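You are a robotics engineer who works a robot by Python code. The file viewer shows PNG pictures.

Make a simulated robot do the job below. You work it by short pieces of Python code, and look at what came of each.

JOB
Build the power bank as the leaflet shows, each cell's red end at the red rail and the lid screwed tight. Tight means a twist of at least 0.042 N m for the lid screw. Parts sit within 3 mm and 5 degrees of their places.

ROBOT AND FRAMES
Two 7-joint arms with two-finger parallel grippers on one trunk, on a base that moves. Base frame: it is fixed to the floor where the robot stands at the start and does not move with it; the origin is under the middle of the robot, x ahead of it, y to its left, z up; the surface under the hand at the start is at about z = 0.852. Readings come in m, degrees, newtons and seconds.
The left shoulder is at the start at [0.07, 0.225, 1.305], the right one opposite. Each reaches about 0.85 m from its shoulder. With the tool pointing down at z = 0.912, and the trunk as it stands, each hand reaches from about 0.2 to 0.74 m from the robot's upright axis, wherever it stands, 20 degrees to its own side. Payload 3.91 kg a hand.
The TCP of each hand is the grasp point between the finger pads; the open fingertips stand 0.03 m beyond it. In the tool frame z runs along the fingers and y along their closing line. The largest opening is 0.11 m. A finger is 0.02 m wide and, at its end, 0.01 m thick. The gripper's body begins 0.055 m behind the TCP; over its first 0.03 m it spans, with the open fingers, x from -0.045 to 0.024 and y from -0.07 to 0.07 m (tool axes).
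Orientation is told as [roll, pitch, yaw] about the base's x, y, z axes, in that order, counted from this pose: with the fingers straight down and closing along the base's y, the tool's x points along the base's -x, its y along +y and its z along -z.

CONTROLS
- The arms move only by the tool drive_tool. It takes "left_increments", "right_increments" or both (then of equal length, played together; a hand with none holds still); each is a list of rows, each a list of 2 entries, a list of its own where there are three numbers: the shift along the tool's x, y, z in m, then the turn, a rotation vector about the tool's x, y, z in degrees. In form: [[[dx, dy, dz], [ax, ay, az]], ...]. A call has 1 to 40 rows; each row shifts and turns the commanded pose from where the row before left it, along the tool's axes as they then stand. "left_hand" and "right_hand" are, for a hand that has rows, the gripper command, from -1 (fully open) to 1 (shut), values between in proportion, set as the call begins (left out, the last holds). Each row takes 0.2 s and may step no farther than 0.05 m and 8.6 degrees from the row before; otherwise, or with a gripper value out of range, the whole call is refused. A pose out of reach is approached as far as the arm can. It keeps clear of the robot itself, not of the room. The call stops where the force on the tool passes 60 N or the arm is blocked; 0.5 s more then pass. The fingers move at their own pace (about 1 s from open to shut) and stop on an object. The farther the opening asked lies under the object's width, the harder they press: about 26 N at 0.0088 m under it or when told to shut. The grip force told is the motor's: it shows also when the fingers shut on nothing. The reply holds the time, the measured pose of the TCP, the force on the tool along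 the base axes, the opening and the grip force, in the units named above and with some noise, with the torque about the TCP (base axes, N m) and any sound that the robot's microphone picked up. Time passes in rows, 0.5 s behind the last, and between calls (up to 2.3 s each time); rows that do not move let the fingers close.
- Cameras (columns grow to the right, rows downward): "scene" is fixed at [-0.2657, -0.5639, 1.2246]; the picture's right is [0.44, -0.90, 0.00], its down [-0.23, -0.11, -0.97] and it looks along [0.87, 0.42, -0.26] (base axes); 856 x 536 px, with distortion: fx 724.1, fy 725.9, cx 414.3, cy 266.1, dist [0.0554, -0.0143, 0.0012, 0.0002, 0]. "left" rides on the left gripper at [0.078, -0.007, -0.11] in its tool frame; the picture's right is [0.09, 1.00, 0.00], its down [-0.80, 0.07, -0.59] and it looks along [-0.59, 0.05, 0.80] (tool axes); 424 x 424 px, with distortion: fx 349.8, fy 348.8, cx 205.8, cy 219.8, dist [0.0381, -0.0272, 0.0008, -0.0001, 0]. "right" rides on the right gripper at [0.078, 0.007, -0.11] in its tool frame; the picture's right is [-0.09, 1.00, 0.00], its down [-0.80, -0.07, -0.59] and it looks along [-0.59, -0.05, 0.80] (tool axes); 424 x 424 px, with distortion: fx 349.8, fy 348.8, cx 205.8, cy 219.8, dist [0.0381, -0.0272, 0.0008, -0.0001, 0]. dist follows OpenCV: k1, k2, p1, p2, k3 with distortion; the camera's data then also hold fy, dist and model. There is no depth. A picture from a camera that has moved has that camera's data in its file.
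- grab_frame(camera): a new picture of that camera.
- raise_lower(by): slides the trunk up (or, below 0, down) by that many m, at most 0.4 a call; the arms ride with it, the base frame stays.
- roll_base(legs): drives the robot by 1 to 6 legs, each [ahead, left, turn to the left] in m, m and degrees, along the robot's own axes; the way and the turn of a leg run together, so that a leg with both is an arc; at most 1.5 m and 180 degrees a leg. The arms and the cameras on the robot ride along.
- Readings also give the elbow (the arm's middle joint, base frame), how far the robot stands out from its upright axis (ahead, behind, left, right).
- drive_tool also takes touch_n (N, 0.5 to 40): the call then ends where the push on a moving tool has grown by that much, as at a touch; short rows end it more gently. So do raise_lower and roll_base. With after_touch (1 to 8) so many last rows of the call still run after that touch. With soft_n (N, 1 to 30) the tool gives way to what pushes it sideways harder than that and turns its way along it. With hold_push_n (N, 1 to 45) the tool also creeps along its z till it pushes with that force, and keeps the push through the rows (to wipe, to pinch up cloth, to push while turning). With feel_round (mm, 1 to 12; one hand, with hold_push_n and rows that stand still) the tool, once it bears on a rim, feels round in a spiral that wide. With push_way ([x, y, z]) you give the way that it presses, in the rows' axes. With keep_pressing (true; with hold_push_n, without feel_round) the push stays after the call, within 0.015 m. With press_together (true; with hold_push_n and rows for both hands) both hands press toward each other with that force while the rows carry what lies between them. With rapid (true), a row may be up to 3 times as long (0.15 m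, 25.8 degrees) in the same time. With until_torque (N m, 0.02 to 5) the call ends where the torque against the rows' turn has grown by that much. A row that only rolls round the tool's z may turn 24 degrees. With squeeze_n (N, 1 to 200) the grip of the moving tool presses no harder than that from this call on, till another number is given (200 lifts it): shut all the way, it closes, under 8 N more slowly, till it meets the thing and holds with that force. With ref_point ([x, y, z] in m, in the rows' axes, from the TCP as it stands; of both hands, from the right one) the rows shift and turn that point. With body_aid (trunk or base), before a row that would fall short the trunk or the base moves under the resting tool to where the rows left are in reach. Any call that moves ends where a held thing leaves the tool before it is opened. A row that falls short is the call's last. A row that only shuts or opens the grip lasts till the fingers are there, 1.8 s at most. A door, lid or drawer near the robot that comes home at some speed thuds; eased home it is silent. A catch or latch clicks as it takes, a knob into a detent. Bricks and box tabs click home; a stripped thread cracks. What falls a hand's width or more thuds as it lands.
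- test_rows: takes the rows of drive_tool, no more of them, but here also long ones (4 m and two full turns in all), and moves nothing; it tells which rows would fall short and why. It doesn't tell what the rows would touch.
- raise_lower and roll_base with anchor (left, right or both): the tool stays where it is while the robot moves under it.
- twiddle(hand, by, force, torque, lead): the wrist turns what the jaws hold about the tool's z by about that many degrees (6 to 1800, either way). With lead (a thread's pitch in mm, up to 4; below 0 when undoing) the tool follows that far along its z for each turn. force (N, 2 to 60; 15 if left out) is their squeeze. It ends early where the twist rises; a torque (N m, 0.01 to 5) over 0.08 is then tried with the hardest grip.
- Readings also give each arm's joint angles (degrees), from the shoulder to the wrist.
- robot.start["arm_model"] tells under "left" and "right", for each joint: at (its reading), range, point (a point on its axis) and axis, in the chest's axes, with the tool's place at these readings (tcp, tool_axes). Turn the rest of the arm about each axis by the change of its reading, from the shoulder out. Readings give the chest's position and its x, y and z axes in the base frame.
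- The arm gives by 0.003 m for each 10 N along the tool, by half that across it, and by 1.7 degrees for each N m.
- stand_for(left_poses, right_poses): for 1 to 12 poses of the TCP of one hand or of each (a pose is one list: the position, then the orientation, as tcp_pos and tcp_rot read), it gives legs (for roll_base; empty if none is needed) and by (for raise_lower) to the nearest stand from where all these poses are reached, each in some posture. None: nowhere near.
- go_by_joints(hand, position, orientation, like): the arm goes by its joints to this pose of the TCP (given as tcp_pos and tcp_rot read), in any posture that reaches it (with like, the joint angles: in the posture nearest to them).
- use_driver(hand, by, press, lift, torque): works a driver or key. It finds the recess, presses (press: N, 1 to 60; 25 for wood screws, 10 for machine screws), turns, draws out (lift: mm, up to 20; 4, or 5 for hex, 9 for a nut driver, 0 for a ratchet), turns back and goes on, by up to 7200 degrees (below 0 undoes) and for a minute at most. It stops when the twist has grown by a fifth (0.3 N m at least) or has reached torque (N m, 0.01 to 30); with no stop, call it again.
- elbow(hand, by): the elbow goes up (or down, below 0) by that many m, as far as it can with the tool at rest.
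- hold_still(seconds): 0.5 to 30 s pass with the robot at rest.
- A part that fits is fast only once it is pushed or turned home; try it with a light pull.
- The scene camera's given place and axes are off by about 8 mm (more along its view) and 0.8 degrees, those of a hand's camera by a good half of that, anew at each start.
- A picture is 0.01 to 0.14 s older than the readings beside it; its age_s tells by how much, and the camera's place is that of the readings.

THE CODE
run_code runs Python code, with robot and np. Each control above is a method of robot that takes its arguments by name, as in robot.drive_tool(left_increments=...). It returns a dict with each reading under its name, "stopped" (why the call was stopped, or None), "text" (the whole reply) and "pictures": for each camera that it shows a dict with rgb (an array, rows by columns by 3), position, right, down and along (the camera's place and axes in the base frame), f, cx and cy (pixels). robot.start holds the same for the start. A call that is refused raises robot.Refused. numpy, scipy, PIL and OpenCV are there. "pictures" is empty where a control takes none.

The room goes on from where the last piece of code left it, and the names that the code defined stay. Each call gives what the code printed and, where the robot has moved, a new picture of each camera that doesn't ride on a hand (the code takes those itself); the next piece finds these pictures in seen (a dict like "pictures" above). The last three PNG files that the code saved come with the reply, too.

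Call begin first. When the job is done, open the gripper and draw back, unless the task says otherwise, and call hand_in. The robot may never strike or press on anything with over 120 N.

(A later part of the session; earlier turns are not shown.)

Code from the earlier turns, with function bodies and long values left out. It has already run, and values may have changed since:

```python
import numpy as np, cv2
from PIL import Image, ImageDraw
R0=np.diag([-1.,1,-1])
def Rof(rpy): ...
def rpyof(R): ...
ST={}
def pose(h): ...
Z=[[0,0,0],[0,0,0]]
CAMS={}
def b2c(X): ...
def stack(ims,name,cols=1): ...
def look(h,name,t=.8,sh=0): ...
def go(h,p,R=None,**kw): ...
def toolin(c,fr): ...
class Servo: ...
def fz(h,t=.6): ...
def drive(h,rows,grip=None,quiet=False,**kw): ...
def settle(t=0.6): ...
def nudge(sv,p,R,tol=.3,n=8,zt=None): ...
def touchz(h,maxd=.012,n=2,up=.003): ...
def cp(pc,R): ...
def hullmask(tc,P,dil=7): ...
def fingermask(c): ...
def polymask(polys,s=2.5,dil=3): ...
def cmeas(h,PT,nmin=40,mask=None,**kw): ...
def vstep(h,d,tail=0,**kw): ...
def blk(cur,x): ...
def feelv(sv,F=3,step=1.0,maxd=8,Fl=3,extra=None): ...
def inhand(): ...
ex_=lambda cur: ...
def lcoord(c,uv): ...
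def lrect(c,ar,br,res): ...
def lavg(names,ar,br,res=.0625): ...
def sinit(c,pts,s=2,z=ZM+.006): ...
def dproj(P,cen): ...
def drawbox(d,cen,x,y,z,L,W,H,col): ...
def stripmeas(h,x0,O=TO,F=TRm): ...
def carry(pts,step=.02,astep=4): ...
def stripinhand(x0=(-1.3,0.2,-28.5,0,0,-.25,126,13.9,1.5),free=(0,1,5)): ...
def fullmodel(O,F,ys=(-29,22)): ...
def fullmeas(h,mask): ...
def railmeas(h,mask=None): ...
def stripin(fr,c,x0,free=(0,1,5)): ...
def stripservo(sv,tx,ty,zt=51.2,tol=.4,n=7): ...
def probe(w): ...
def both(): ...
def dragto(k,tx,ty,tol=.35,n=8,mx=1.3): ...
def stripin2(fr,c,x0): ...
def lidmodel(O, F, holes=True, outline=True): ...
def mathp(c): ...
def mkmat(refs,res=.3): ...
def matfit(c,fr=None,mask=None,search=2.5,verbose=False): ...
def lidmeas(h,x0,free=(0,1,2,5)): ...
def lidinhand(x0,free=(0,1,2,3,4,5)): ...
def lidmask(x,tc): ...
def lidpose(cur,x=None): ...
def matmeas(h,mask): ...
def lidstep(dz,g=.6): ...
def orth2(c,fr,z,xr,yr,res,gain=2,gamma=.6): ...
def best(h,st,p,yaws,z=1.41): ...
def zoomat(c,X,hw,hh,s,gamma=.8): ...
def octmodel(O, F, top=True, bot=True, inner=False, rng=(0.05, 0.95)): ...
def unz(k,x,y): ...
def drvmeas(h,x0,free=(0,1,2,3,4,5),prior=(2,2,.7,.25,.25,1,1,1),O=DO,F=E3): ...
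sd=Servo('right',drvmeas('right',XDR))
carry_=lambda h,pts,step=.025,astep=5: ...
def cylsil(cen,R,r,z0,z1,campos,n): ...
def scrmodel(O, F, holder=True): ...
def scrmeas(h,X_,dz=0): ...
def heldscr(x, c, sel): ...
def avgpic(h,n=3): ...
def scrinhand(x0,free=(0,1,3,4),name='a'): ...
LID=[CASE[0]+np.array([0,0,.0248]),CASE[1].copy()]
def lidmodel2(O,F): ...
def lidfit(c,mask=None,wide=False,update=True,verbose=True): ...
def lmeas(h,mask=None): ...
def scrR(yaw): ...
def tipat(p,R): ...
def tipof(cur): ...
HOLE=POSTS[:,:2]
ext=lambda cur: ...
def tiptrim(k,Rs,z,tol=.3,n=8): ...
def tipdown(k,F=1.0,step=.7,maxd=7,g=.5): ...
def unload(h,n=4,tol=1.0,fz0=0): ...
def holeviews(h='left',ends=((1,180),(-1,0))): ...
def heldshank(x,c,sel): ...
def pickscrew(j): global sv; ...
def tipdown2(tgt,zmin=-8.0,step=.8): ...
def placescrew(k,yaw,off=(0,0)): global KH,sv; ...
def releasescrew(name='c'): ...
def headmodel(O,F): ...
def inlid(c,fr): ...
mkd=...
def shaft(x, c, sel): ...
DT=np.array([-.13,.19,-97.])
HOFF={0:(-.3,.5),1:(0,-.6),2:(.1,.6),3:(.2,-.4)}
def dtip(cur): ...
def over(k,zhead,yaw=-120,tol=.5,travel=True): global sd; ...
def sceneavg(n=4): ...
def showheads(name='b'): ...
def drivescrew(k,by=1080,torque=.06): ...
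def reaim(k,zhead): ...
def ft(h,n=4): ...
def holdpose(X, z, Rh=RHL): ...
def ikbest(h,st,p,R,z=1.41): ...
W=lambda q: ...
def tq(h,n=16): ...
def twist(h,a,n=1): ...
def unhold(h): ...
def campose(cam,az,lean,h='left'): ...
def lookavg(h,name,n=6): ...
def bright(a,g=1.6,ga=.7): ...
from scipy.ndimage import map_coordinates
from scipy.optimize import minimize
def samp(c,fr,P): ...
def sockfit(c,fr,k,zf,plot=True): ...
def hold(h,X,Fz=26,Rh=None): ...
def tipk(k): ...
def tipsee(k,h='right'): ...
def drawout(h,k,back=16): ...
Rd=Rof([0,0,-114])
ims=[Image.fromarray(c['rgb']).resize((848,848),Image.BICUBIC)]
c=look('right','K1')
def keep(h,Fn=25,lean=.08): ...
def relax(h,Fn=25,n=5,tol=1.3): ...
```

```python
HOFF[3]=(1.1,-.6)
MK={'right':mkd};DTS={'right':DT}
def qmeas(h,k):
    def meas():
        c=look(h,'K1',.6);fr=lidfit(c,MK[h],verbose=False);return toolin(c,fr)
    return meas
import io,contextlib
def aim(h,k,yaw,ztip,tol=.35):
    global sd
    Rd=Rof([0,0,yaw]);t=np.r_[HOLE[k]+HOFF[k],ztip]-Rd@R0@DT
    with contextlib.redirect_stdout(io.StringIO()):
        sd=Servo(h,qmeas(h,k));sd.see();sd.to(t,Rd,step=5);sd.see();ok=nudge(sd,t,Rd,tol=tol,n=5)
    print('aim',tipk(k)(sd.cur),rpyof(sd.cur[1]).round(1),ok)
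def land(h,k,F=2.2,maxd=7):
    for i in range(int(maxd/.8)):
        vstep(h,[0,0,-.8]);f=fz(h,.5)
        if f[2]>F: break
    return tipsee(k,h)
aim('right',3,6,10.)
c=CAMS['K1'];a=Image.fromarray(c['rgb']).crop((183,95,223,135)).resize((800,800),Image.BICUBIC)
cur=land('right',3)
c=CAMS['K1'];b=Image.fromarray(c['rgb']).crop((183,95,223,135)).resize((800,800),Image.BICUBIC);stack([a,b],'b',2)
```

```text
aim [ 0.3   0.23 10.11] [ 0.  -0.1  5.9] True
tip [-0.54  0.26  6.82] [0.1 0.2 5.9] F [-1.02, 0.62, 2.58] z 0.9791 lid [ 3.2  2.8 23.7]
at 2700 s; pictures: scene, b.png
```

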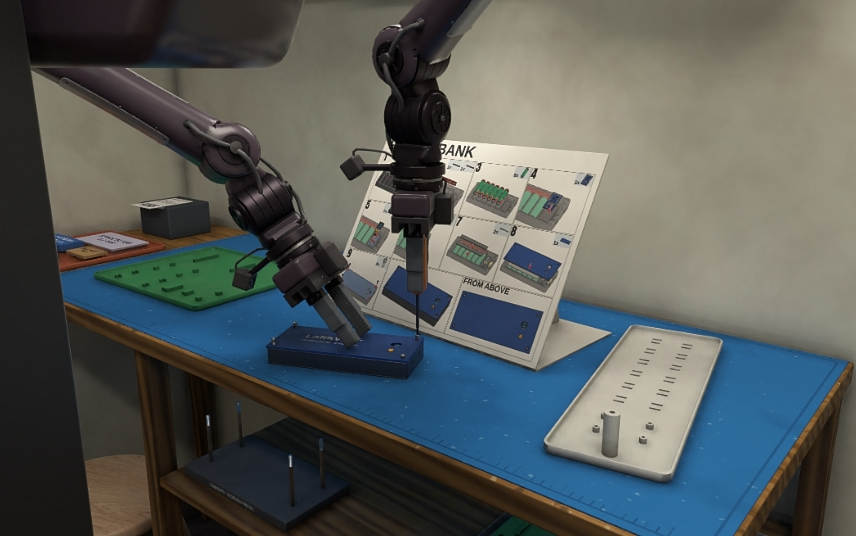

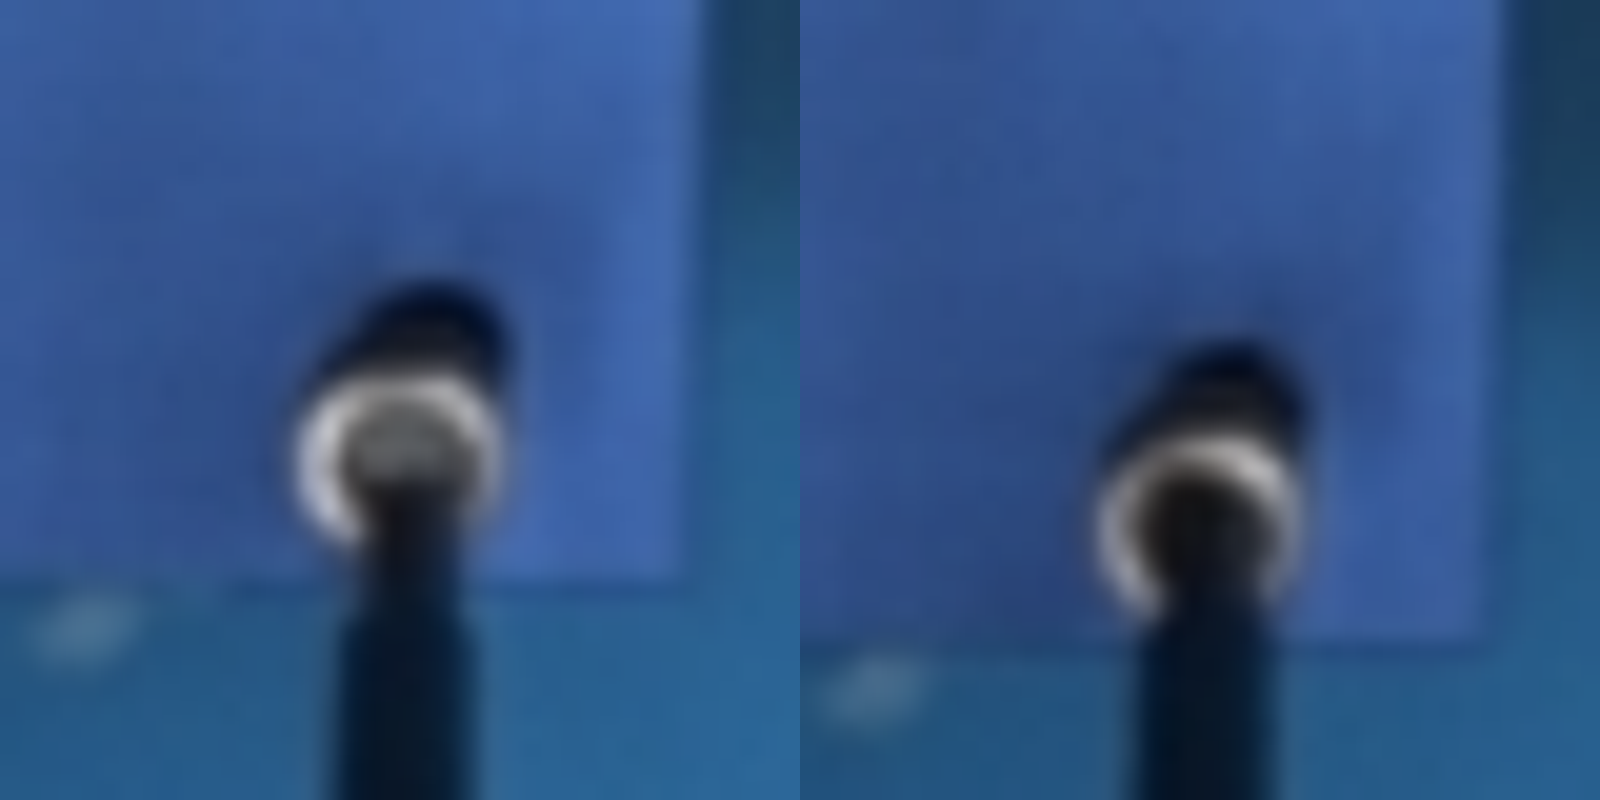

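```python
def turn(h,a,per=7.5,push=4,tq_=.06):
    n=int(np.ceil(abs(a)/per));y0=pose(h)[1]
    r=drive(h,[[[0,0,0],[0,0,a/n]]]*n,hold_push_n=push,until_torque=tq_,quiet=True);return r['stopped']
for a in(30,60,90,90):
    s=turn('right',a);tipsee(3)
    if s: break
print(ST['right_joint angles'],ST['left_mean force'])
```

```text
tip [-0.25  0.28  6.42] [ -0.    0.2 -24. ] F [-1.25, 1.3, 2.75] z 0.979 lid [ 2.8  3.  24.2]
tip [ 0.17 -0.13  5.63] [ -0.3   0.1 -84.3] F [-1.33, 1.1, 2.78] z 0.9789 lid [ 3.4  2.9 24.7]
tip [ 0.15 -0.22  6.1 ] [  -0.1    0.1 -174.3] F [-0.49, 0.57, 3.33] z 0.98 lid [ 2.5  2.7 24.9]
tip [-0.17 -0.2   5.57] [ 0.1  0.2 96. ] F [-1.1, 0.57, 3.28] z 0.9799 lid [ 3.2  3.  24.7]
[61.3, 20.4, -75.2, 69.6, -83.6, -26.2, 127.9] [0.41, 0.05, 25.83]
at 2711 s; pictures: scene
```

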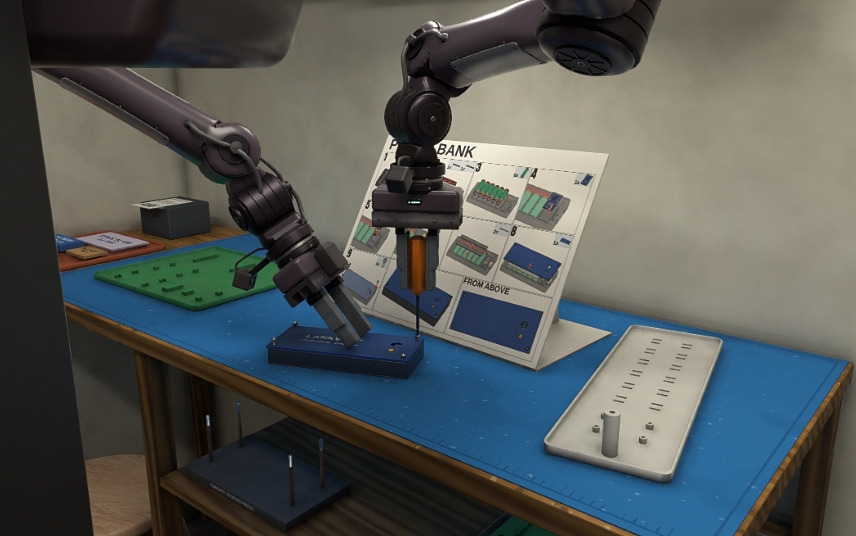

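```python
def lift_(h,k,back=12,up=4.5):
    twist(h,-back,3);d=0
    while d<up:
        f=fz(h,.5)
        if f[2]<-3.5:
            print('STUCK',f);vstep(h,[0,0,-1.0]);return False
        vstep(h,np.r_[np.clip(f[:2]*.15,-.25,.25),.9]);d+=.9
    f=fz(h,.5)
    if f[2]<-2.: print('STUCK',f);return False
    vstep(h,[0,0,2]);return True
def stroke(h,k,zin,swing=240,per=7.5,tq_=.06):
    # bit is in the socket at the end of a stroke
    cur=tipsee(k,h);y=rpyof(cur[1])[2]
    if not lift_(h,k): return 'stuck'
    twist(h,-swing,int(swing/12));y=(y+12+swing+180)%360-180
    aim(h,k,y,zin+4.,tol=.4);cur=land(h,k)
    if tipk(k)(cur)[2]>zin+1.6: print('on rim?');return 'rim'
    for a in(swing/2+12,swing/2):
        s=turn(h,a,per,tq_=tq_)
        if s: return s
    return None
HOFF[3]=(1.0,-.65)
s=stroke('right',3,5.8);tipsee(3);print(s,ST['right_joint angles'],ST['left_mean force'])
```

```text
tip [-0.05 -0.16  5.54] [ 0.1  0.2 95.9] F [-1.39, 0.65, 3.48] z 0.9799 lid [ 3.2  2.9 24.7]
aim [-0.34 -0.21 10.05] [ -0.2   0.  -12.2] True
tip [-0.42  0.08  6.07] [  0.2   0.  -12.2] F [0.74, 0.14, 5.19] z 0.9788 lid [ 3.3  3.2 24.2]
tip [-0.13 -0.12  4.83] [-0.1 -0.3 96.1] F [1.03, -0.22, 3.54] z 0.9794 lid [ 2.6  3.1 25.2]
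None [63.0, 20.9, -78.6, 70.9, -82.1, -24.4, 129.4] [-0.21, -0.02, 25.89]
at 2741 s; pictures: scene
```

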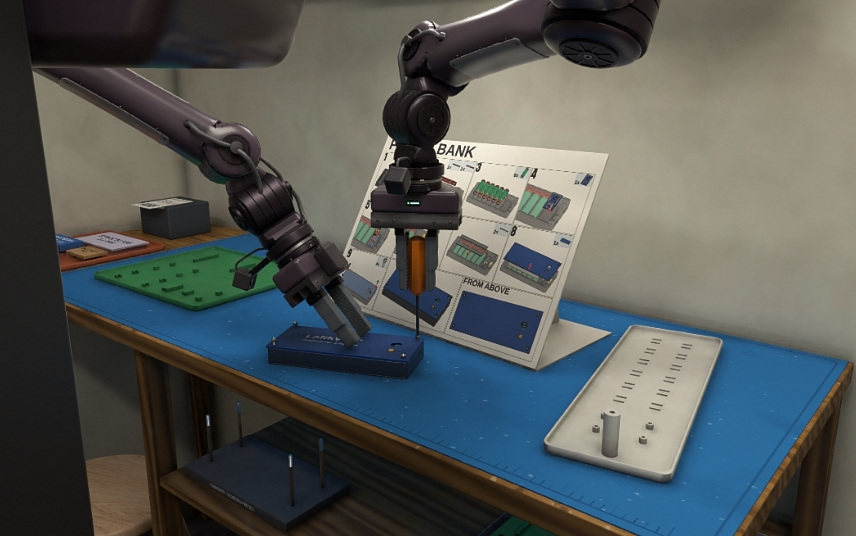

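```python
zin=5.2
for i in range(4):
    s=stroke('right',3,zin,per=7.5 if zin>4 else 5);cur=tipsee(3);print('==',i,s,ST['left_mean force'])
    zin=max(3.,zin-.4)
    if s: break
showheads()
```

```text
tip [-0.17 -0.07  4.82] [-0.1 -0.3 96.2] F [0.99, -0.06, 3.21] z 0.9794 lid [ 2.5  3.2 25.3]
aim [0.18 0.03 9.15] [  0.1  -0.  -11.6] True
tip [-0.41  0.11  5.66] [  0.3  -0.1 -11.6] F [0.71, 0.05, 3.51] z 0.9787 lid [ 3.1  4.  23.9]
tip [-0.07 -0.12  4.38] [-0.2 -0.1 96.4] F [0.25, 0.04, 3.18] z 0.9786 lid [ 2.7  2.1 24.7]
== 0 None [-0.16, 0.09, 23.56]
tip [-0.07 -0.12  4.35] [-0.2 -0.1 96.4] F [0.69, -0.13, 3.16] z 0.9786 lid [ 2.7  2.  24.7]
aim [-0.24 -0.25  7.98] [ -0.1   0.2 -11.8] False
tip [-0.36  0.17  5.14] [ -0.1   0.2 -11.7] F [-0.03, -0.61, 2.86] z 0.9795 lid [ 2.8  3.5 24.5]
tip [-0.08 -0.09  3.85] [-0.1 -0.1 96.4] F [0.27, -0.41, 3.03] z 0.9779 lid [ 2.5  2.9 24.9]
== 1 None [-0.08, -0.59, 25.76]
tip [-0.08 -0.09  3.86] [-0.1 -0.1 96.4] F [0.64, -0.25, 3.26] z 0.9779 lid [ 2.5  2.9 24.9]
aim [-0.08  0.41  8.66] [ -0.2  -0.1 -11.4] False
tip [-0.25  0.37  6.03] [ -0.3   0.  -11.4] F [-1.07, 0.04, 2.83] z 0.9796 lid [ 2.8  3.7 24.2]
on rim?
tip [-0.26  0.37  6.03] [ -0.3   0.  -11.4] F [-0.78, 0.08, 2.68] z 0.9796 lid [ 2.7  3.7 24.1]
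== 2 rim [-0.04, 0.76, 25.97]
at 2833 s; pictures: scene, b.png
```

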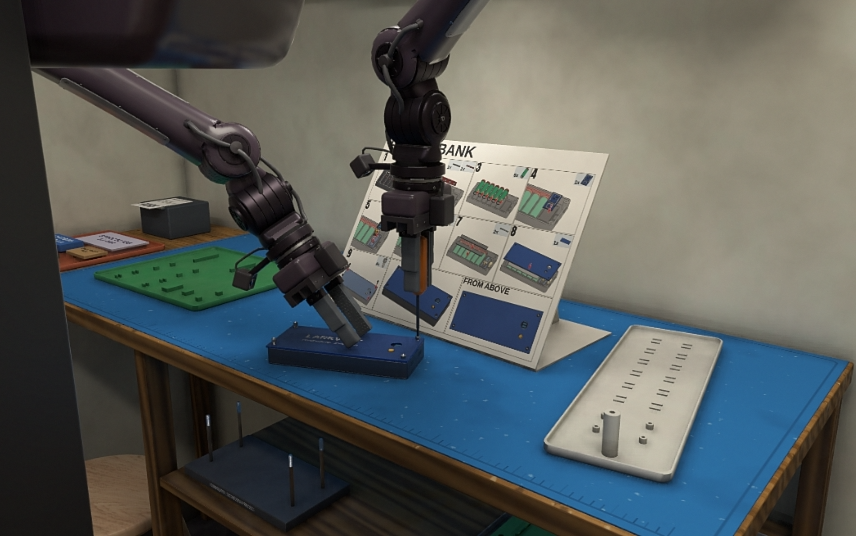

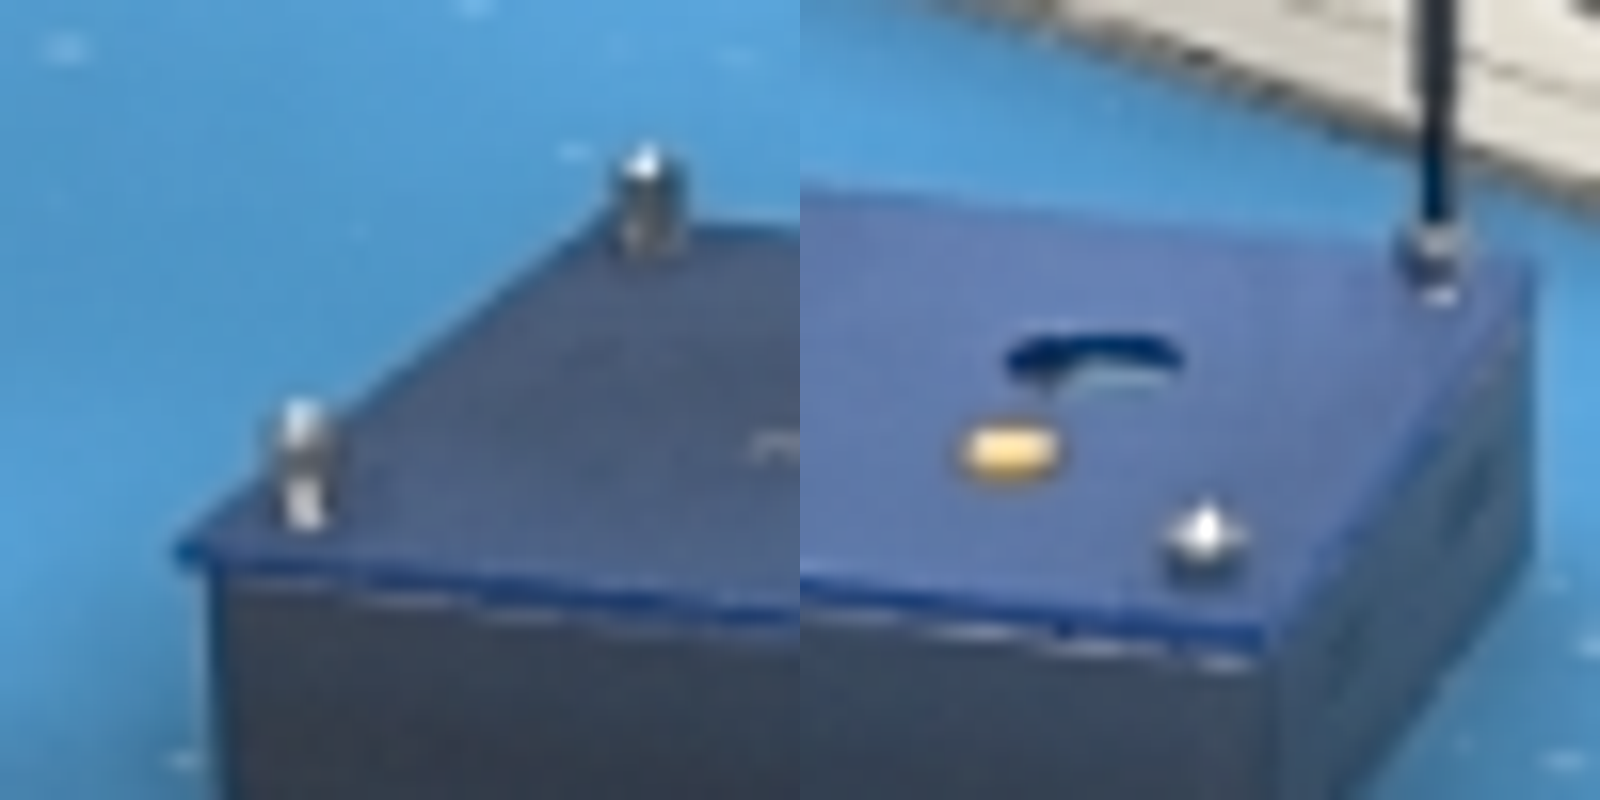

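```python
for a in(30,42,90,90):
    s=turn('right',a,6);cur=tipsee(3)
    if s or (a==42 and tipk(3)(cur)[2]>4.9): break
print(s,ST['left_mean force'])
```

```text
tip [-0.14  0.31  5.55] [ -0.5  -0.1 -41.6] F [-0.52, 0.2, 3.1] z 0.9801 lid [ 3.4  2.2 25.2]
tip [0.07 0.29 5.42] [ -0.   -0.4 -84. ] F [-0.58, 0.21, 3.22] z 0.9797 lid [ 3.5  2.7 24.6]
None [-0.08, 0.38, 26.02]
at 2837 s; pictures: scene
```

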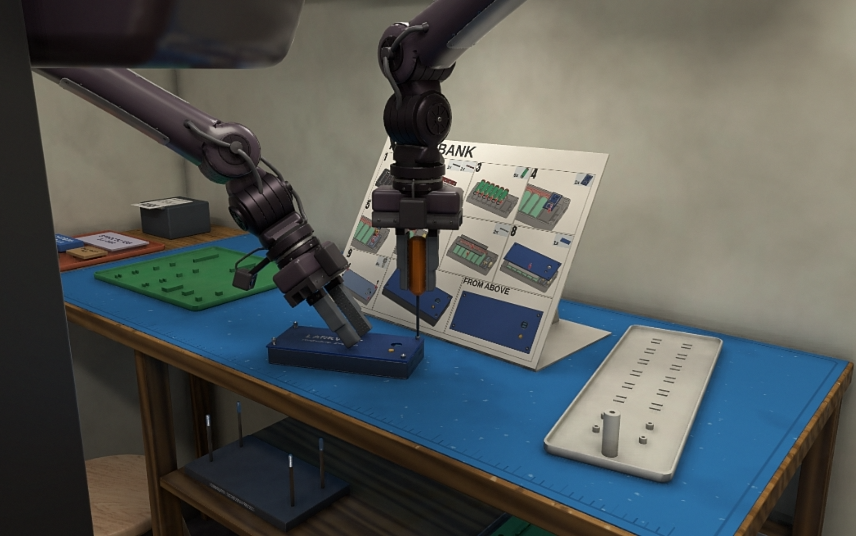

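```python
def shiftturn(h,dl,a,push=4,tq_=.06,n=4):
    Rt=pose(h)[1];d=Rt.T@LID[1]@np.r_[dl,0]/1000
    rows=[[d.tolist(),[0,0,0]],Z]+[[[0,0,0],[0,0,a/n]]]*n
    return drive(h,rows,hold_push_n=push,until_torque=tq_,quiet=True)['stopped']
s=shiftturn('right',[.15,-.6],24);cur=tipsee(3)
c=CAMS['K1'];Image.fromarray(c['rgb']).crop((183,95,223,135)).resize((800,800),Image.BICUBIC).save('r0.png')
```

```text
tip [0.55 0.95 7.68] [  -0.3   -0.1 -107.8] F [0.36, 1.41, 3.15] z 0.9788 lid [ 2.5  1.8 22.4]
at 2839 s; pictures: scene, r0.png
```

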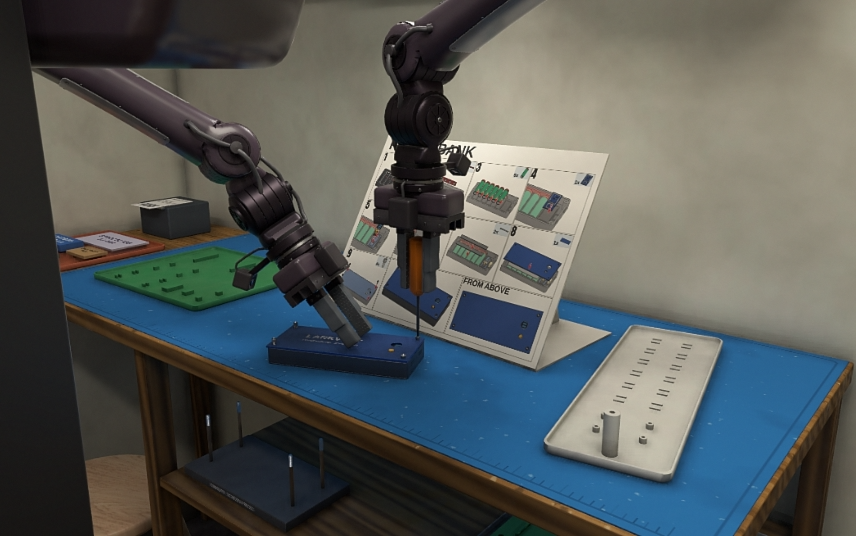

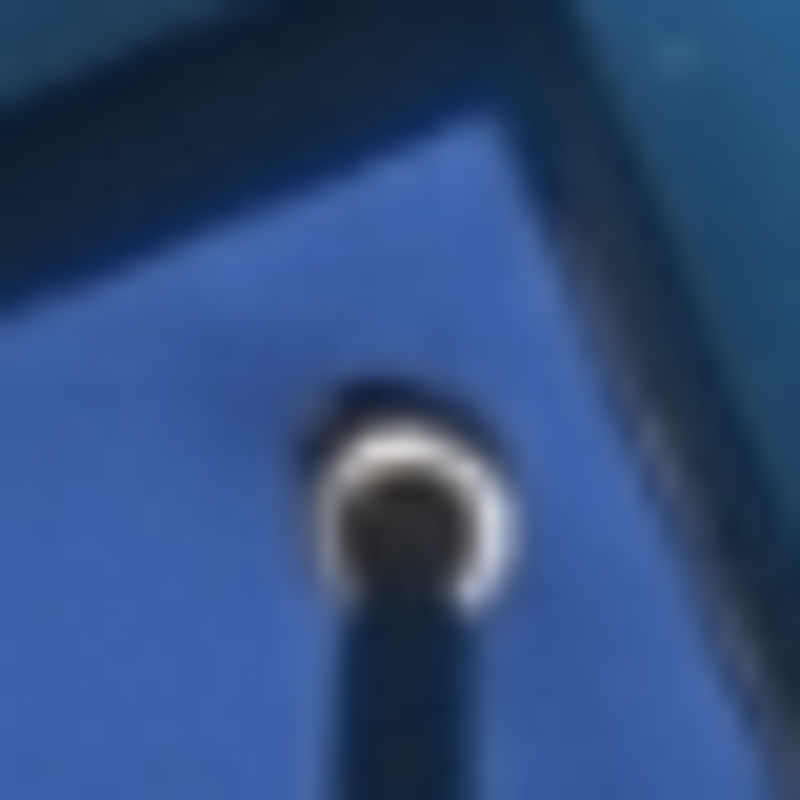

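```python
from scipy.ndimage import gaussian_filter
def ringfit(c,u0=(202.8,119.),rad=4.2,win=5):
    a=c['rgb'].astype(float);g=np.minimum(a[...,0],a[...,1])   # blue lid is dark in red
    th=np.radians(np.r_[-215:36:12]);best_=None
    def sc(u):
        f=lambda r_:map_coordinates(g,[u[1]+r_*np.sin(th)*.97,u[0]+r_*np.cos(th)],order=1)
        return -np.mean(np.sqrt(np.maximum(f(rad),1))-.6*np.sqrt(np.maximum(f(rad+2.),1))-.4*np.sqrt(np.maximum(f(rad-2.),1)))
    G=[(sc((u0[0]+x,u0[1]+y)),x,y) for x in np.arange(-win,win+.1,.5) for y in np.arange(-win-3,win+.1,.5)]
    s,x,y=min(G);r=minimize(sc,[u0[0]+x,u0[1]+y],method='Nelder-Mead',options=dict(xatol=.02,fatol=1e-3,initial_simplex=np.array([[0,0],[.3,0],[0,.3]])+[u0[0]+x,u0[1]+y]))
    return r.x.round(2),round(-r.fun,1)
RING0={'right':(202.8,119.)}
def tipsee(k,h='right'):
    c=look(h,'K1',.5);tipsee.ring=ringfit(c,RING0[h])
    try:
        fr=lidfit(c,mask=MK[h],verbose=False,update=False);cur=toolin(c,fr)
        if abs(b2c(fr[0])[2]-24.6)<1.1: lidfit(c,mask=MK[h],verbose=False)
    except AssertionError:
        fr=LID;cur=toolin(c,fr);print('nofit',end=' ')
    print('tip',tipk(k)(cur),rpyof(cur[1]).round(1),'ring',*tipsee.ring,'F',np.round(ST[h+'_mean force'],1),'z',ST[h+'_tcp_pos'][2],'lid',b2c(fr[0]).round(1));return cur
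LID[0][2]=.8768
tipsee(3)
for a in(66,90):
    s=turn('right',a,6);cur=tipsee(3)
    if s: break
print(s,ST['left_mean force'])
```

```text
tip [0.58 0.98 7.73] [  -0.3   -0.1 -107.8] ring [202.92 120.98] 4.9 F [0.4 1.3 2.5] z 0.9788 lid [ 2.5  1.8 22.3]
tip [ 0.28 -0.19  4.6 ] [   0.1   -0.3 -173.9] ring [202.92 121.03] 4.8 F [0.2 1.1 3.3] z 0.9786 lid [ 3.1  3.3 24.6]
tip [-0.1  -0.1   3.48] [-0.1 -0.2 96.4] ring [202.91 121.51] 5.4 F [0.8 0.4 3.6] z 0.9762 lid [ 2.8  3.4 24.2]
None [0.41, -0.45, 25.68]
at 2847 s; pictures: scene
```

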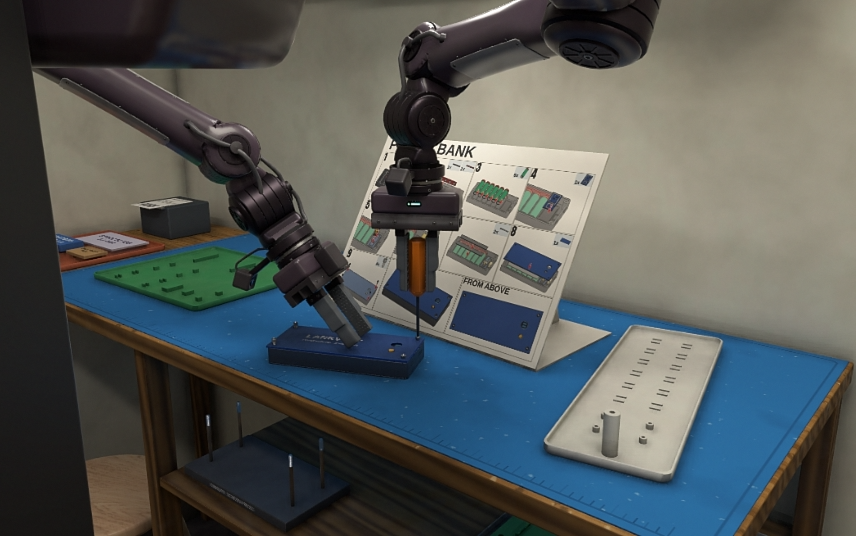

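```python
RIN={'right':(202.9,121.5)}
def stroke(h,k,zin,swing=240,per=7.5,tq_=.06,back=12):
    y=rpyof(LID[1].T@pose(h)[1])[2]
    if not lift_(h,k,back): return 'stuck'
    twist(h,-swing,int(swing/12));y=(y+back+swing+180)%360-180
    aim(h,k,y,zin+4.,tol=.4);cur=land(h,k)
    if np.abs(tipsee.ring[0]-RIN[h]).max()>1.5: print('on rim?');return 'rim'
    for a in(swing/3+12,swing/3,swing/3):
        s=turn(h,a,per,tq_=tq_);tipsee(k,h)
        if s: return s
    return None
zin=3.9
for i in range(3):
    s=stroke('right',3,zin,per=4);print('==',i,s,ST['left_mean force'])
    zin=max(3.2,zin-.4)
    if s: break
```

```text
STUCK [ 0.93  0.39 -4.9 ]
== 0 stuck [-0.71, -0.02, 26.67]
at 2853 s; pictures: scene
```

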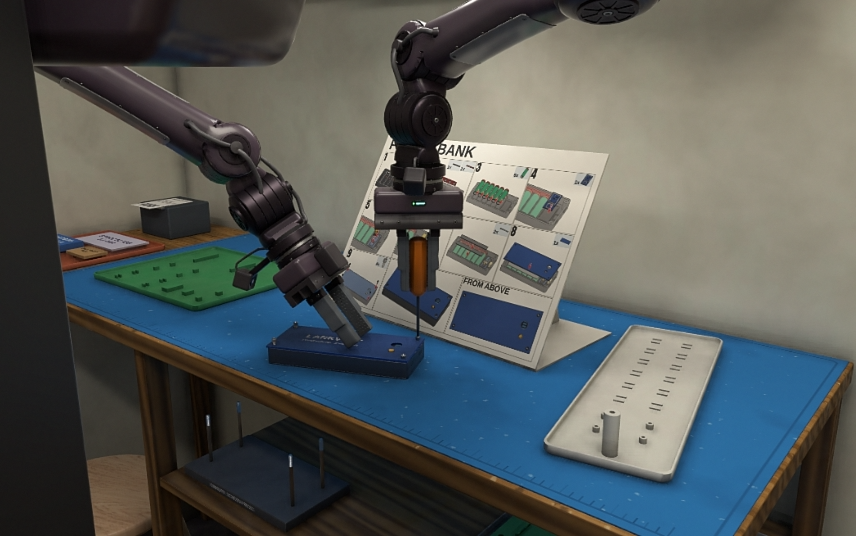

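```python
def ease(h,Fmax=7.5,n=30):
    out=0
    for i in range(n):
        f=fz(h,.7)
        if f[2]>-Fmax+2.2:
            vstep(h,np.r_[np.clip(f[:2]*.15,-.25,.25),.7])
        out=out+1 if abs(f[2])<1.2 else 0
        print(round(f[2],1),end=' ')
        if out>=5: print();return True
    print();return False
print(ease('right'));tipsee(3);print(ST['left_mean force'])
```

```text
-3.0 -2.1 -5.2 -4.8 -0.5 -0.4 -0.3 -0.5 -0.3 
True
tip [-0.06 -0.64 10.93] [  0.2   0.3 108.1] ring [202.82 117.89] 2.5 F [-0.2 -0.1 -0.6] z 0.9845 lid [ 3.6  2.3 24.7]
[0.58, -0.4, 23.65]
at 2864 s; pictures: scene
```

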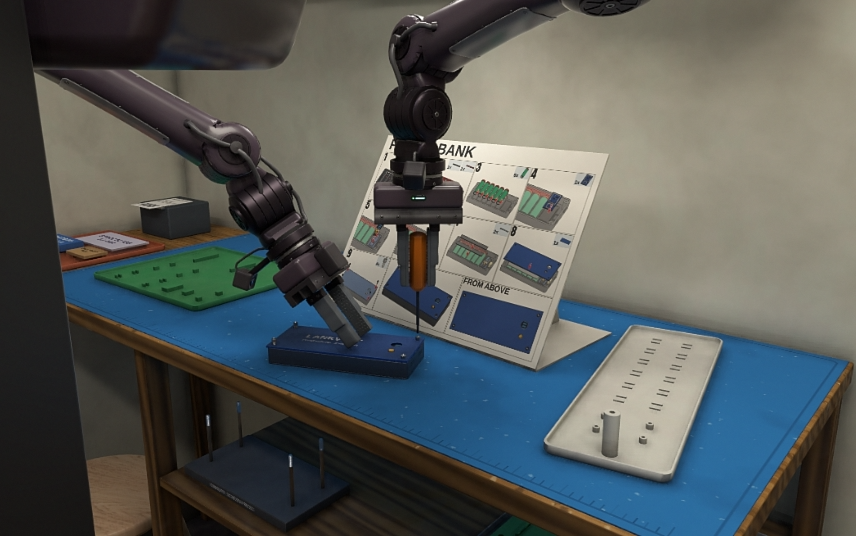

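```python
def yawof(h): return rpyof(LID[1].T@pose(h)[1])[2]
def enter_turn(h,k,y,zin,swing,total,per=4,tq_=.06):
    twist(h,-swing,max(1,int(abs(swing)/12)))
    aim(h,k,y,zin+4.,tol=.4);cur=land(h,k)
    if np.abs(tipsee.ring[0]-RIN[h]).max()>1.5: print('on rim?');return 'rim'
    for a in(total/3,)*3:
        s=turn(h,a,per,tq_=tq_);tipsee(k,h)
        if s: return s
    return None
s=enter_turn('right',3,-26,3.9,226,238);print(s,ST['left_mean force'])
```

```text
aim [-0.07  0.4   8.26] [  0.   -0.  -25.7] True
tip [-0.04  0.28  5.69] [ -0.    0.2 -25.7] ring [202.81 120.05] 5.2 F [-0.4  1.2  4.5] z 0.9787 lid [ 4.   3.  23.9]
tip [-0.76  0.2   4.82] [  -0.7   -0.4 -105.7] ring [202.8  121.04] 4.8 F [-0.6  1.8  3.6] z 0.9785 lid [ 4.   2.7 24. ]
tip [ 0.18 -0.16  3.84] [  0.4  -0.3 175.4] ring [202.89 121.06] 4.9 F [0.4 2.  3.6] z 0.977 lid [ 2.6  2.5 23.5]
tip [-0.3   0.09  2.36] [ 0.7 -0.1 95.6] ring [203.06 121.49] 6.0 F [0.1 2.3 3.6] z 0.9768 lid [ 3.4  2.8 25.5]
None [0.56, -1.21, 25.79]
at 2891 s; pictures: scene
```

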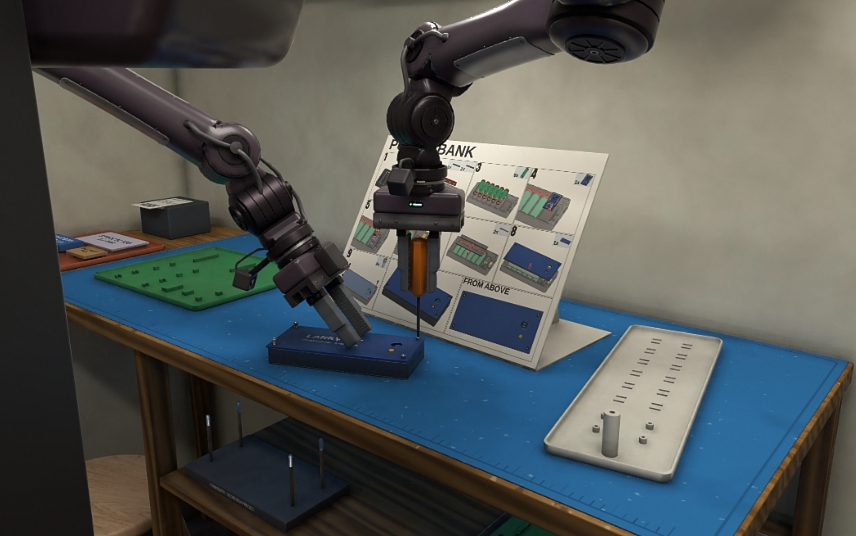

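```python
HOFF[3]=(.7,-.75)
def outof(h,k,back=12):
    twist(h,-back,3)
    ok=ease(h)
    return ok
if outof('right',3):
    y=yawof('right');print(y)
    s=enter_turn('right',3,y+240-360,3.4,240,252,per=3);print(s,ST['left_mean force'])
```

```text
3.8 0.8 0.3 -1.1 -0.2 -0.6 
107.82999459099332
aim [-0.17 -0.18  7.9 ] [ -0.1   0.1 -12.1] True
tip [-0.08  0.19  3.96] [  0.1  -0.1 -12.1] ring [203.12 121.06] 5.0 F [-0.  -0.8  5.5] z 0.9775 lid [ 4.6  2.8 24.5]
tip [-0.46  0.37  4.16] [  0.1   0.5 -96.5] ring [203.08 121.05] 4.8 F [ 1.  -0.2  3.1] z 0.9774 lid [ 4.4  2.3 24.2]
tip [-1.44  0.01  3.15] [ -0.6   0.  179.9] ring [203.04 120.98] 5.2 F [1.2 0.3 3.2] z 0.977 lid [ 4.7  2.8 25. ]
tip [-0.02 -0.26  2.79] [ 0.1  0.2 95.5] ring [202.95 121.48] 5.6 F [ 0.2 -0.1  3.1] z 0.9775 lid [ 3.   2.7 25.2]
None [-0.28, 0.1, 25.61]
at 2934 s; pictures: scene
```

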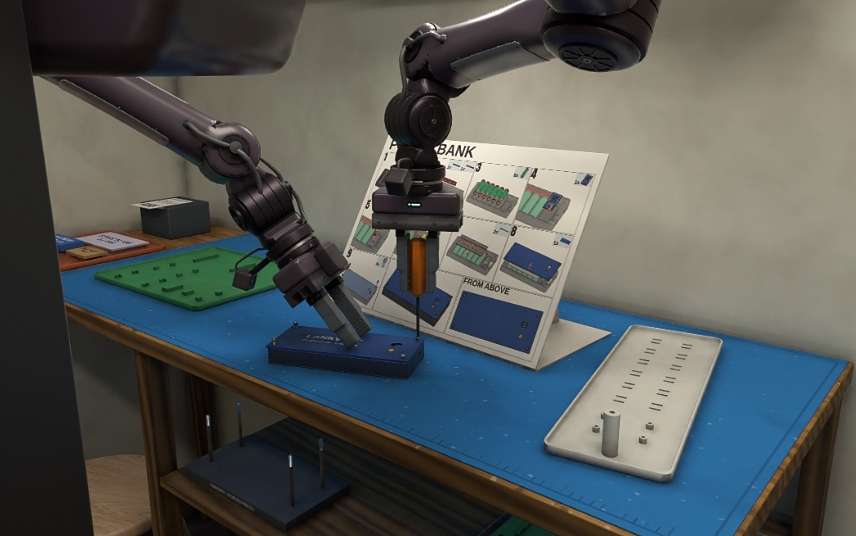

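```python
if outof('right',3):
    y=yawof('right');print(y)
    s=enter_turn('right',3,y+240-360,3.0,240,252,per=2.5);print(s,ST['left_mean force'])
showheads()
```

```text
3.6 3.2 0.7 -1.3 -0.9 -0.6 -0.3 -0.5 -0.2 
107.74033240528453
aim [0.07 0.01 7.33] [ -0.1  -0.2 -12.2] False
tip [-0.08  0.19  3.51] [ -0.1   0.4 -12.2] ring [203.1  121.07] 5.2 F [0.6 0.9 2.7] z 0.9763 lid [ 3.6  2.8 23.8]
tip [-0.46  0.17  3.08] [ -0.1  -0.2 -96.2] ring [202.99 121.05] 5.1 F [0.3 0.2 6. ] z 0.9761 lid [ 3.6  1.5 24.4]
tip [ 0.62 -0.08  3.24] [  0.1  -0.5 180. ] ring [202.89 121.04] 5.1 F [0.7 1.5 3.2] z 0.9758 lid [ 3.5  2.8 23.8]
tip [ 0.34 -0.26  2.75] [ 0.2  0.1 96.2] ring [202.98 121.42] 5.5 F [0.6 0.5 3.6] z 0.9758 lid [ 3.8  2.9 24.2]
None [-0.2, -0.28, 25.48]
at 2990 s; pictures: scene, b.png
```

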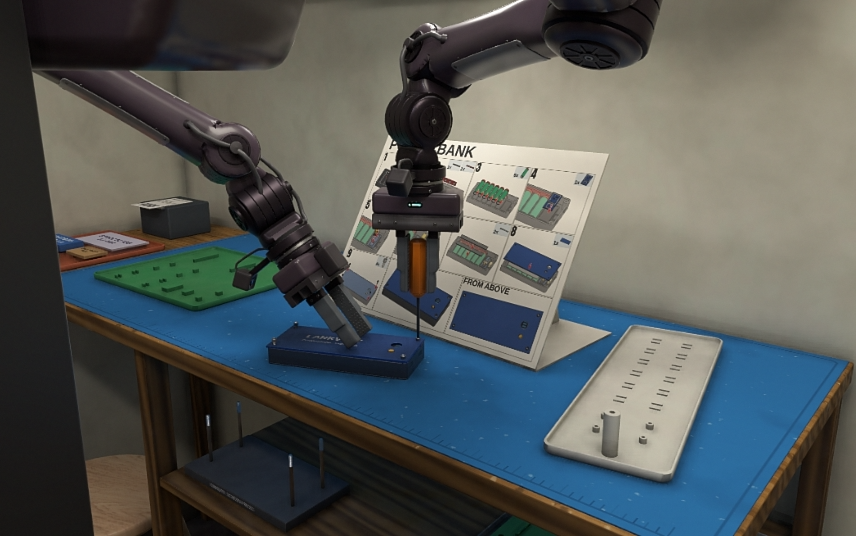

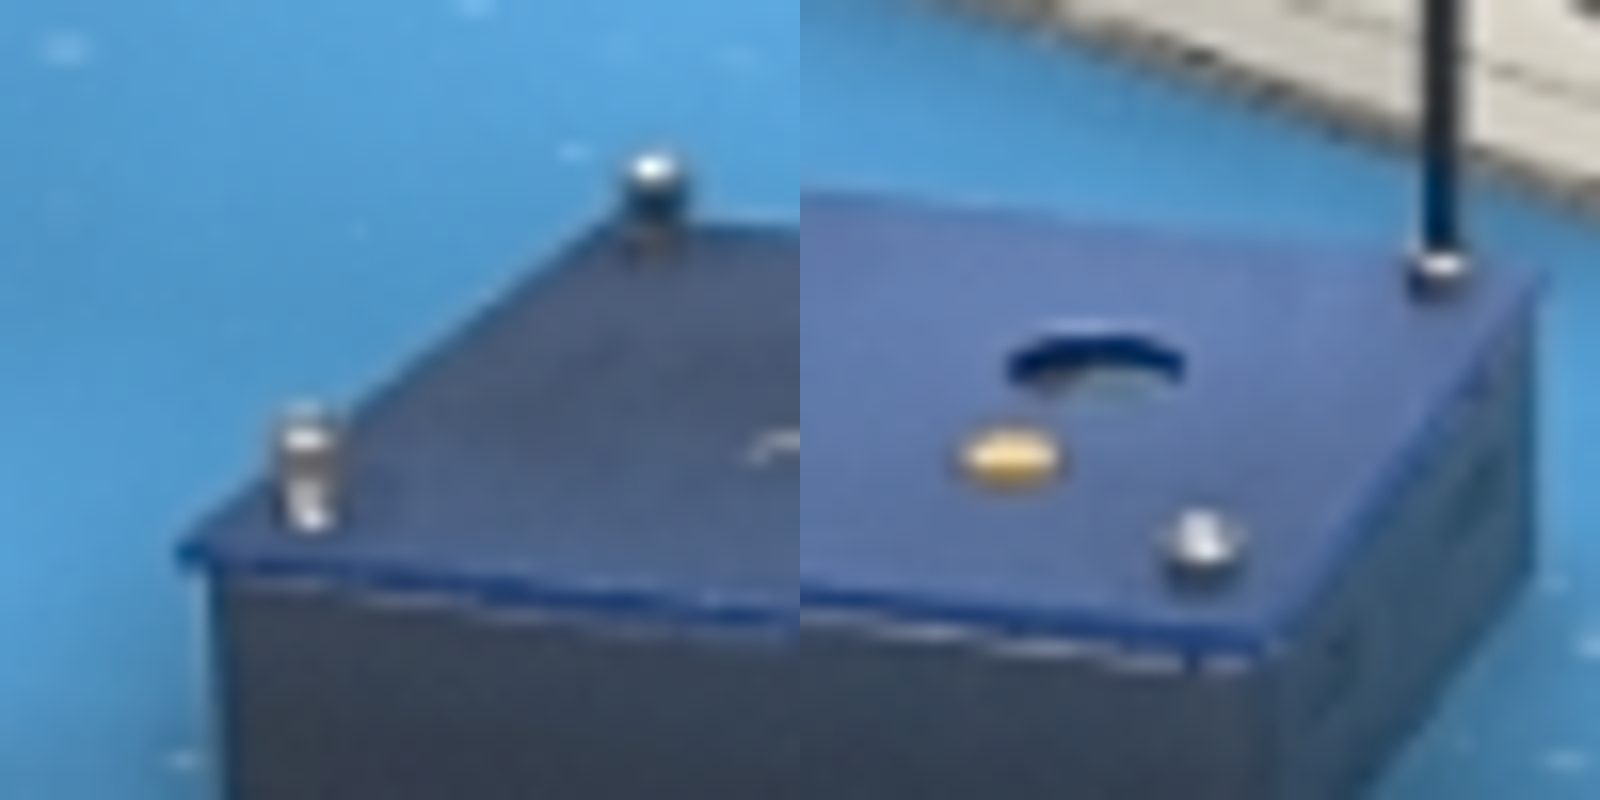

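```python
def probe(h,t,back=10,fwd=16):
    twist(h,-back,3);y0=yawof(h)
    r=drive(h,[[[0,0,0],[0,0,1.5]]]*int(fwd/1.5),hold_push_n=4,until_torque=t,quiet=True)
    d=(y0-yawof(h)+180)%360-180
    print('probe',t,'tripped' if r['stopped'] else 'no trip','after',round(d,1),'yaw',round(yawof(h),1));return bool(r['stopped'])
for t in(.02,.03,.045):
    if not probe('right',t): break
print(ST['left_mean force'],fz('left'))
```

```text
right p=[ 0.536  -0.1788  0.9766] rot=[0.1, 0.0, 25.0] F=[0.0, 0.8, -0.4] T=[0.0, 0.03, -0.02] open=0.0231 gf=26.1 j=[67.1, 21.6, -85.0, 72.4, -79.6, -19.0, 122.6] STOP:stopped in row 2 (right hand): the torque grew by the amount asked; the commanded pose is now the measured one
probe 0.02 tripped after 0.3 yaw 105.5
right p=[ 0.5376 -0.1785  0.9762] rot=[0.6, -0.1, 33.9] F=[-0.8, 0.4, 0.0] T=[0.0, 0.06, 0.04] open=0.0231 gf=25.9 j=[71.2, 21.9, -91.7, 73.5, -76.0, -13.7, 115.7] STOP:stopped in row 3 (right hand): the torque grew by the amount asked; the commanded pose is now the measured one
probe 0.03 tripped after 1.3 yaw 114.4
right p=[ 0.5376 -0.1765  0.975 ] rot=[-0.1, 0.3, 29.6] F=[-0.9, 0.0, 0.3] T=[-0.07, 0.03, -0.04] open=0.0231 gf=25.9 j=[72.5, 21.2, -93.9, 73.4, -75.4, -12.6, 121.1] STOP:stopped in row 10 (right hand): the torque grew by the amount asked; the commanded pose is now the measured one
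probe 0.045 tripped after 14.0 yaw 110.1
[-0.2, -0.28, 25.48] [-0.72 -0.03 26.18]
at 2999 s; pictures: scene
```

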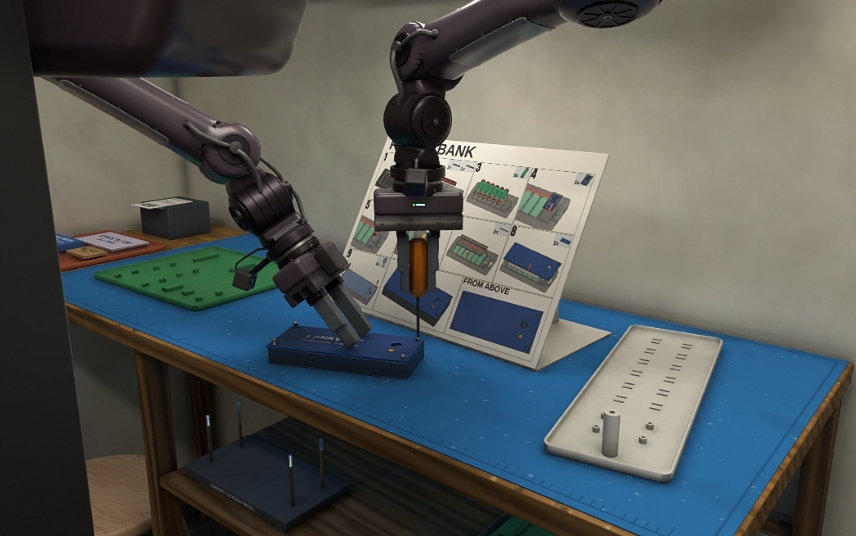

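```python
ok=ease('right');print(ok);tipsee(3)
if ok:
    vstep('right',[0,0,3])
    twist('right',-200,16)
    for t in(.02,.02,.03,.03,.03,.045,.045,.045):
        y0=yawof('right')
        with contextlib.redirect_stdout(io.StringIO()):
            r=drive('right',[[[0,0,0],[0,0,1.]]]*25,until_torque=t,quiet=True)
        print(t,r['stopped'] and r['stopped'][:20],round((y0-yawof('right')+180)%360-180,1))
print(ST['right_joint angles'],yawof('right'));tipsee(3)
```

```text
0.2 0.1 -2.6 -5.4 -5.9 -5.9 -5.6 -5.8 -5.6 -5.8 -5.6 -5.2 -5.5 -5.6 -5.6 -5.2 -8.3 -8.7 -8.9 -8.9 -8.1 -8.4 -8.4 -8.2 -8.2 -8.5 -8.7 -8.1 -8.3 -7.9 
False
tip [ 0.55 -0.37  3.41] [  0.1   0.1 110. ] ring [202.97 121.06] 5.4 F [ 0.4  0.4 -8.3] z 0.9753 lid [ 2.9  3.  23.4]
[73.5, 21.5, -95.5, 74.3, -74.5, -11.6, 122.0] 109.99261165090321
tip [ 0.56 -0.4   3.43] [  0.1   0.1 110. ] ring [202.99 121.06] 5.5 F [ 0.7  0.2 -8.2] z 0.9753 lid [ 2.9  3.  23.3]
at 3023 s; pictures: scene
```

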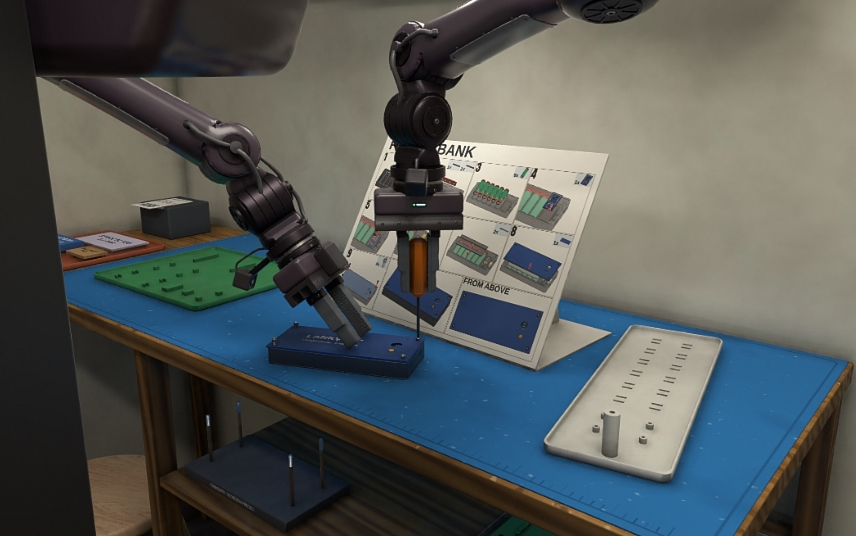

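```python
vstep('right',[0,0,-1.5]);print(fz('right'));vstep('right',[0,0,-1.5]);print(fz('right'))
print(tq('right',8))
y0=yawof('right')
r=drive('right',[[[0,0,0],[0,0,1.5]]]*28,hold_push_n=4,until_torque=.06,quiet=True);print(y0,yawof('right'),ST['right_joint angles'])
print(tq('right',10));tipsee(3)
```

```text
[-0.63 -0.02 -5.87]
[ 0.18 -0.13 -0.4 ]
(array([0.74, 0.27, 0.81]), array([ 0.02 , -0.066,  0.002]), np.float64(0.008))
109.99261165090321 67.9926116509032 [68.5, 21.6, -87.1, 72.1, -78.5, -16.8, 160.3]
(array([-1.18,  0.59,  3.2 ]), array([0.083, 0.056, 0.011]), np.float64(0.005))
tip [0.45 0.14 2.22] [ 0.3  0.5 67.9] ring [202.92 121.04] 5.9 F [-1.   0.8  3.5] z 0.9764 lid [ 3.4  2.8 25. ]
at 3045 s; pictures: scene
```

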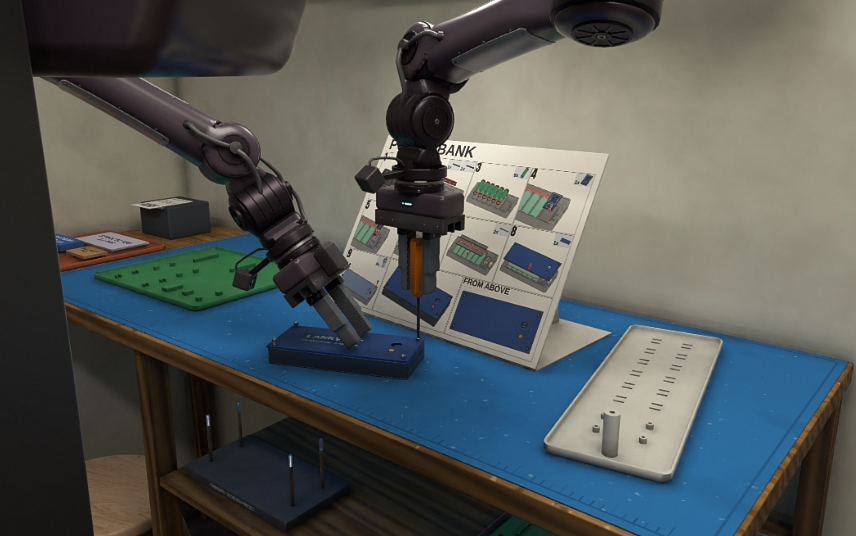

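```python
Rt=pose('left')[1]
drive('left',[Z]*10,hold_push_n=38,push_way=(Rt.T@np.array([0,0,-1.])).tolist(),keep_pressing=True,quiet=True)
relax('left',38)
def rock(h,a=1.0):
    rp=(R0@DT/1000).tolist()
    rows=[[[0,0,0],v] for v in([a,0,0],[-a,a,0],[-a,-a,0],[a,-a,0],[a,a,0],[-a,0,0])]
    drive(h,rows,ref_point=rp,quiet=True)
def ease(h,Fmax=7.5,n=30,rk=0):
    out=0
    for i in range(n):
        f=fz(h,.6)
        if f[2]>-Fmax+2.2: vstep(h,np.r_[np.clip(f[:2]*.15,-.25,.25),.7])
        elif rk: rock(h,rk)
        out=out+1 if abs(f[2])<1.2 else 0
        print(round(f[2],1),end=' ')
        if out>=5: print();return True
    print();return False
print(R0@DT)
twist('right',-4,2)
ok=ease('right',7.5,12,rk=1.0);print(ok);tipsee(3);print(fz('left'))
```

```text
[-2.8  2.2 37.9] [-1.7  0.5 37.6] [ 0.9  0.2 36.7] 
[ 0.13  0.19 97.  ]
2.9 2.3 0.3 -0.5 -5.7 -6.8 -3.8 -6.5 -6.9 -6.8 -6.4 -6.6 
False
tip [0.3  0.07 2.81] [ 0.1  0.3 71.8] ring [202.9  120.99] 5.7 F [-0.5  0.  -3.5] z 0.9764 lid [ 3.7  3.6 24.7]
[-0.16 -0.35 37.28]
at 3074 s; pictures: scene
```

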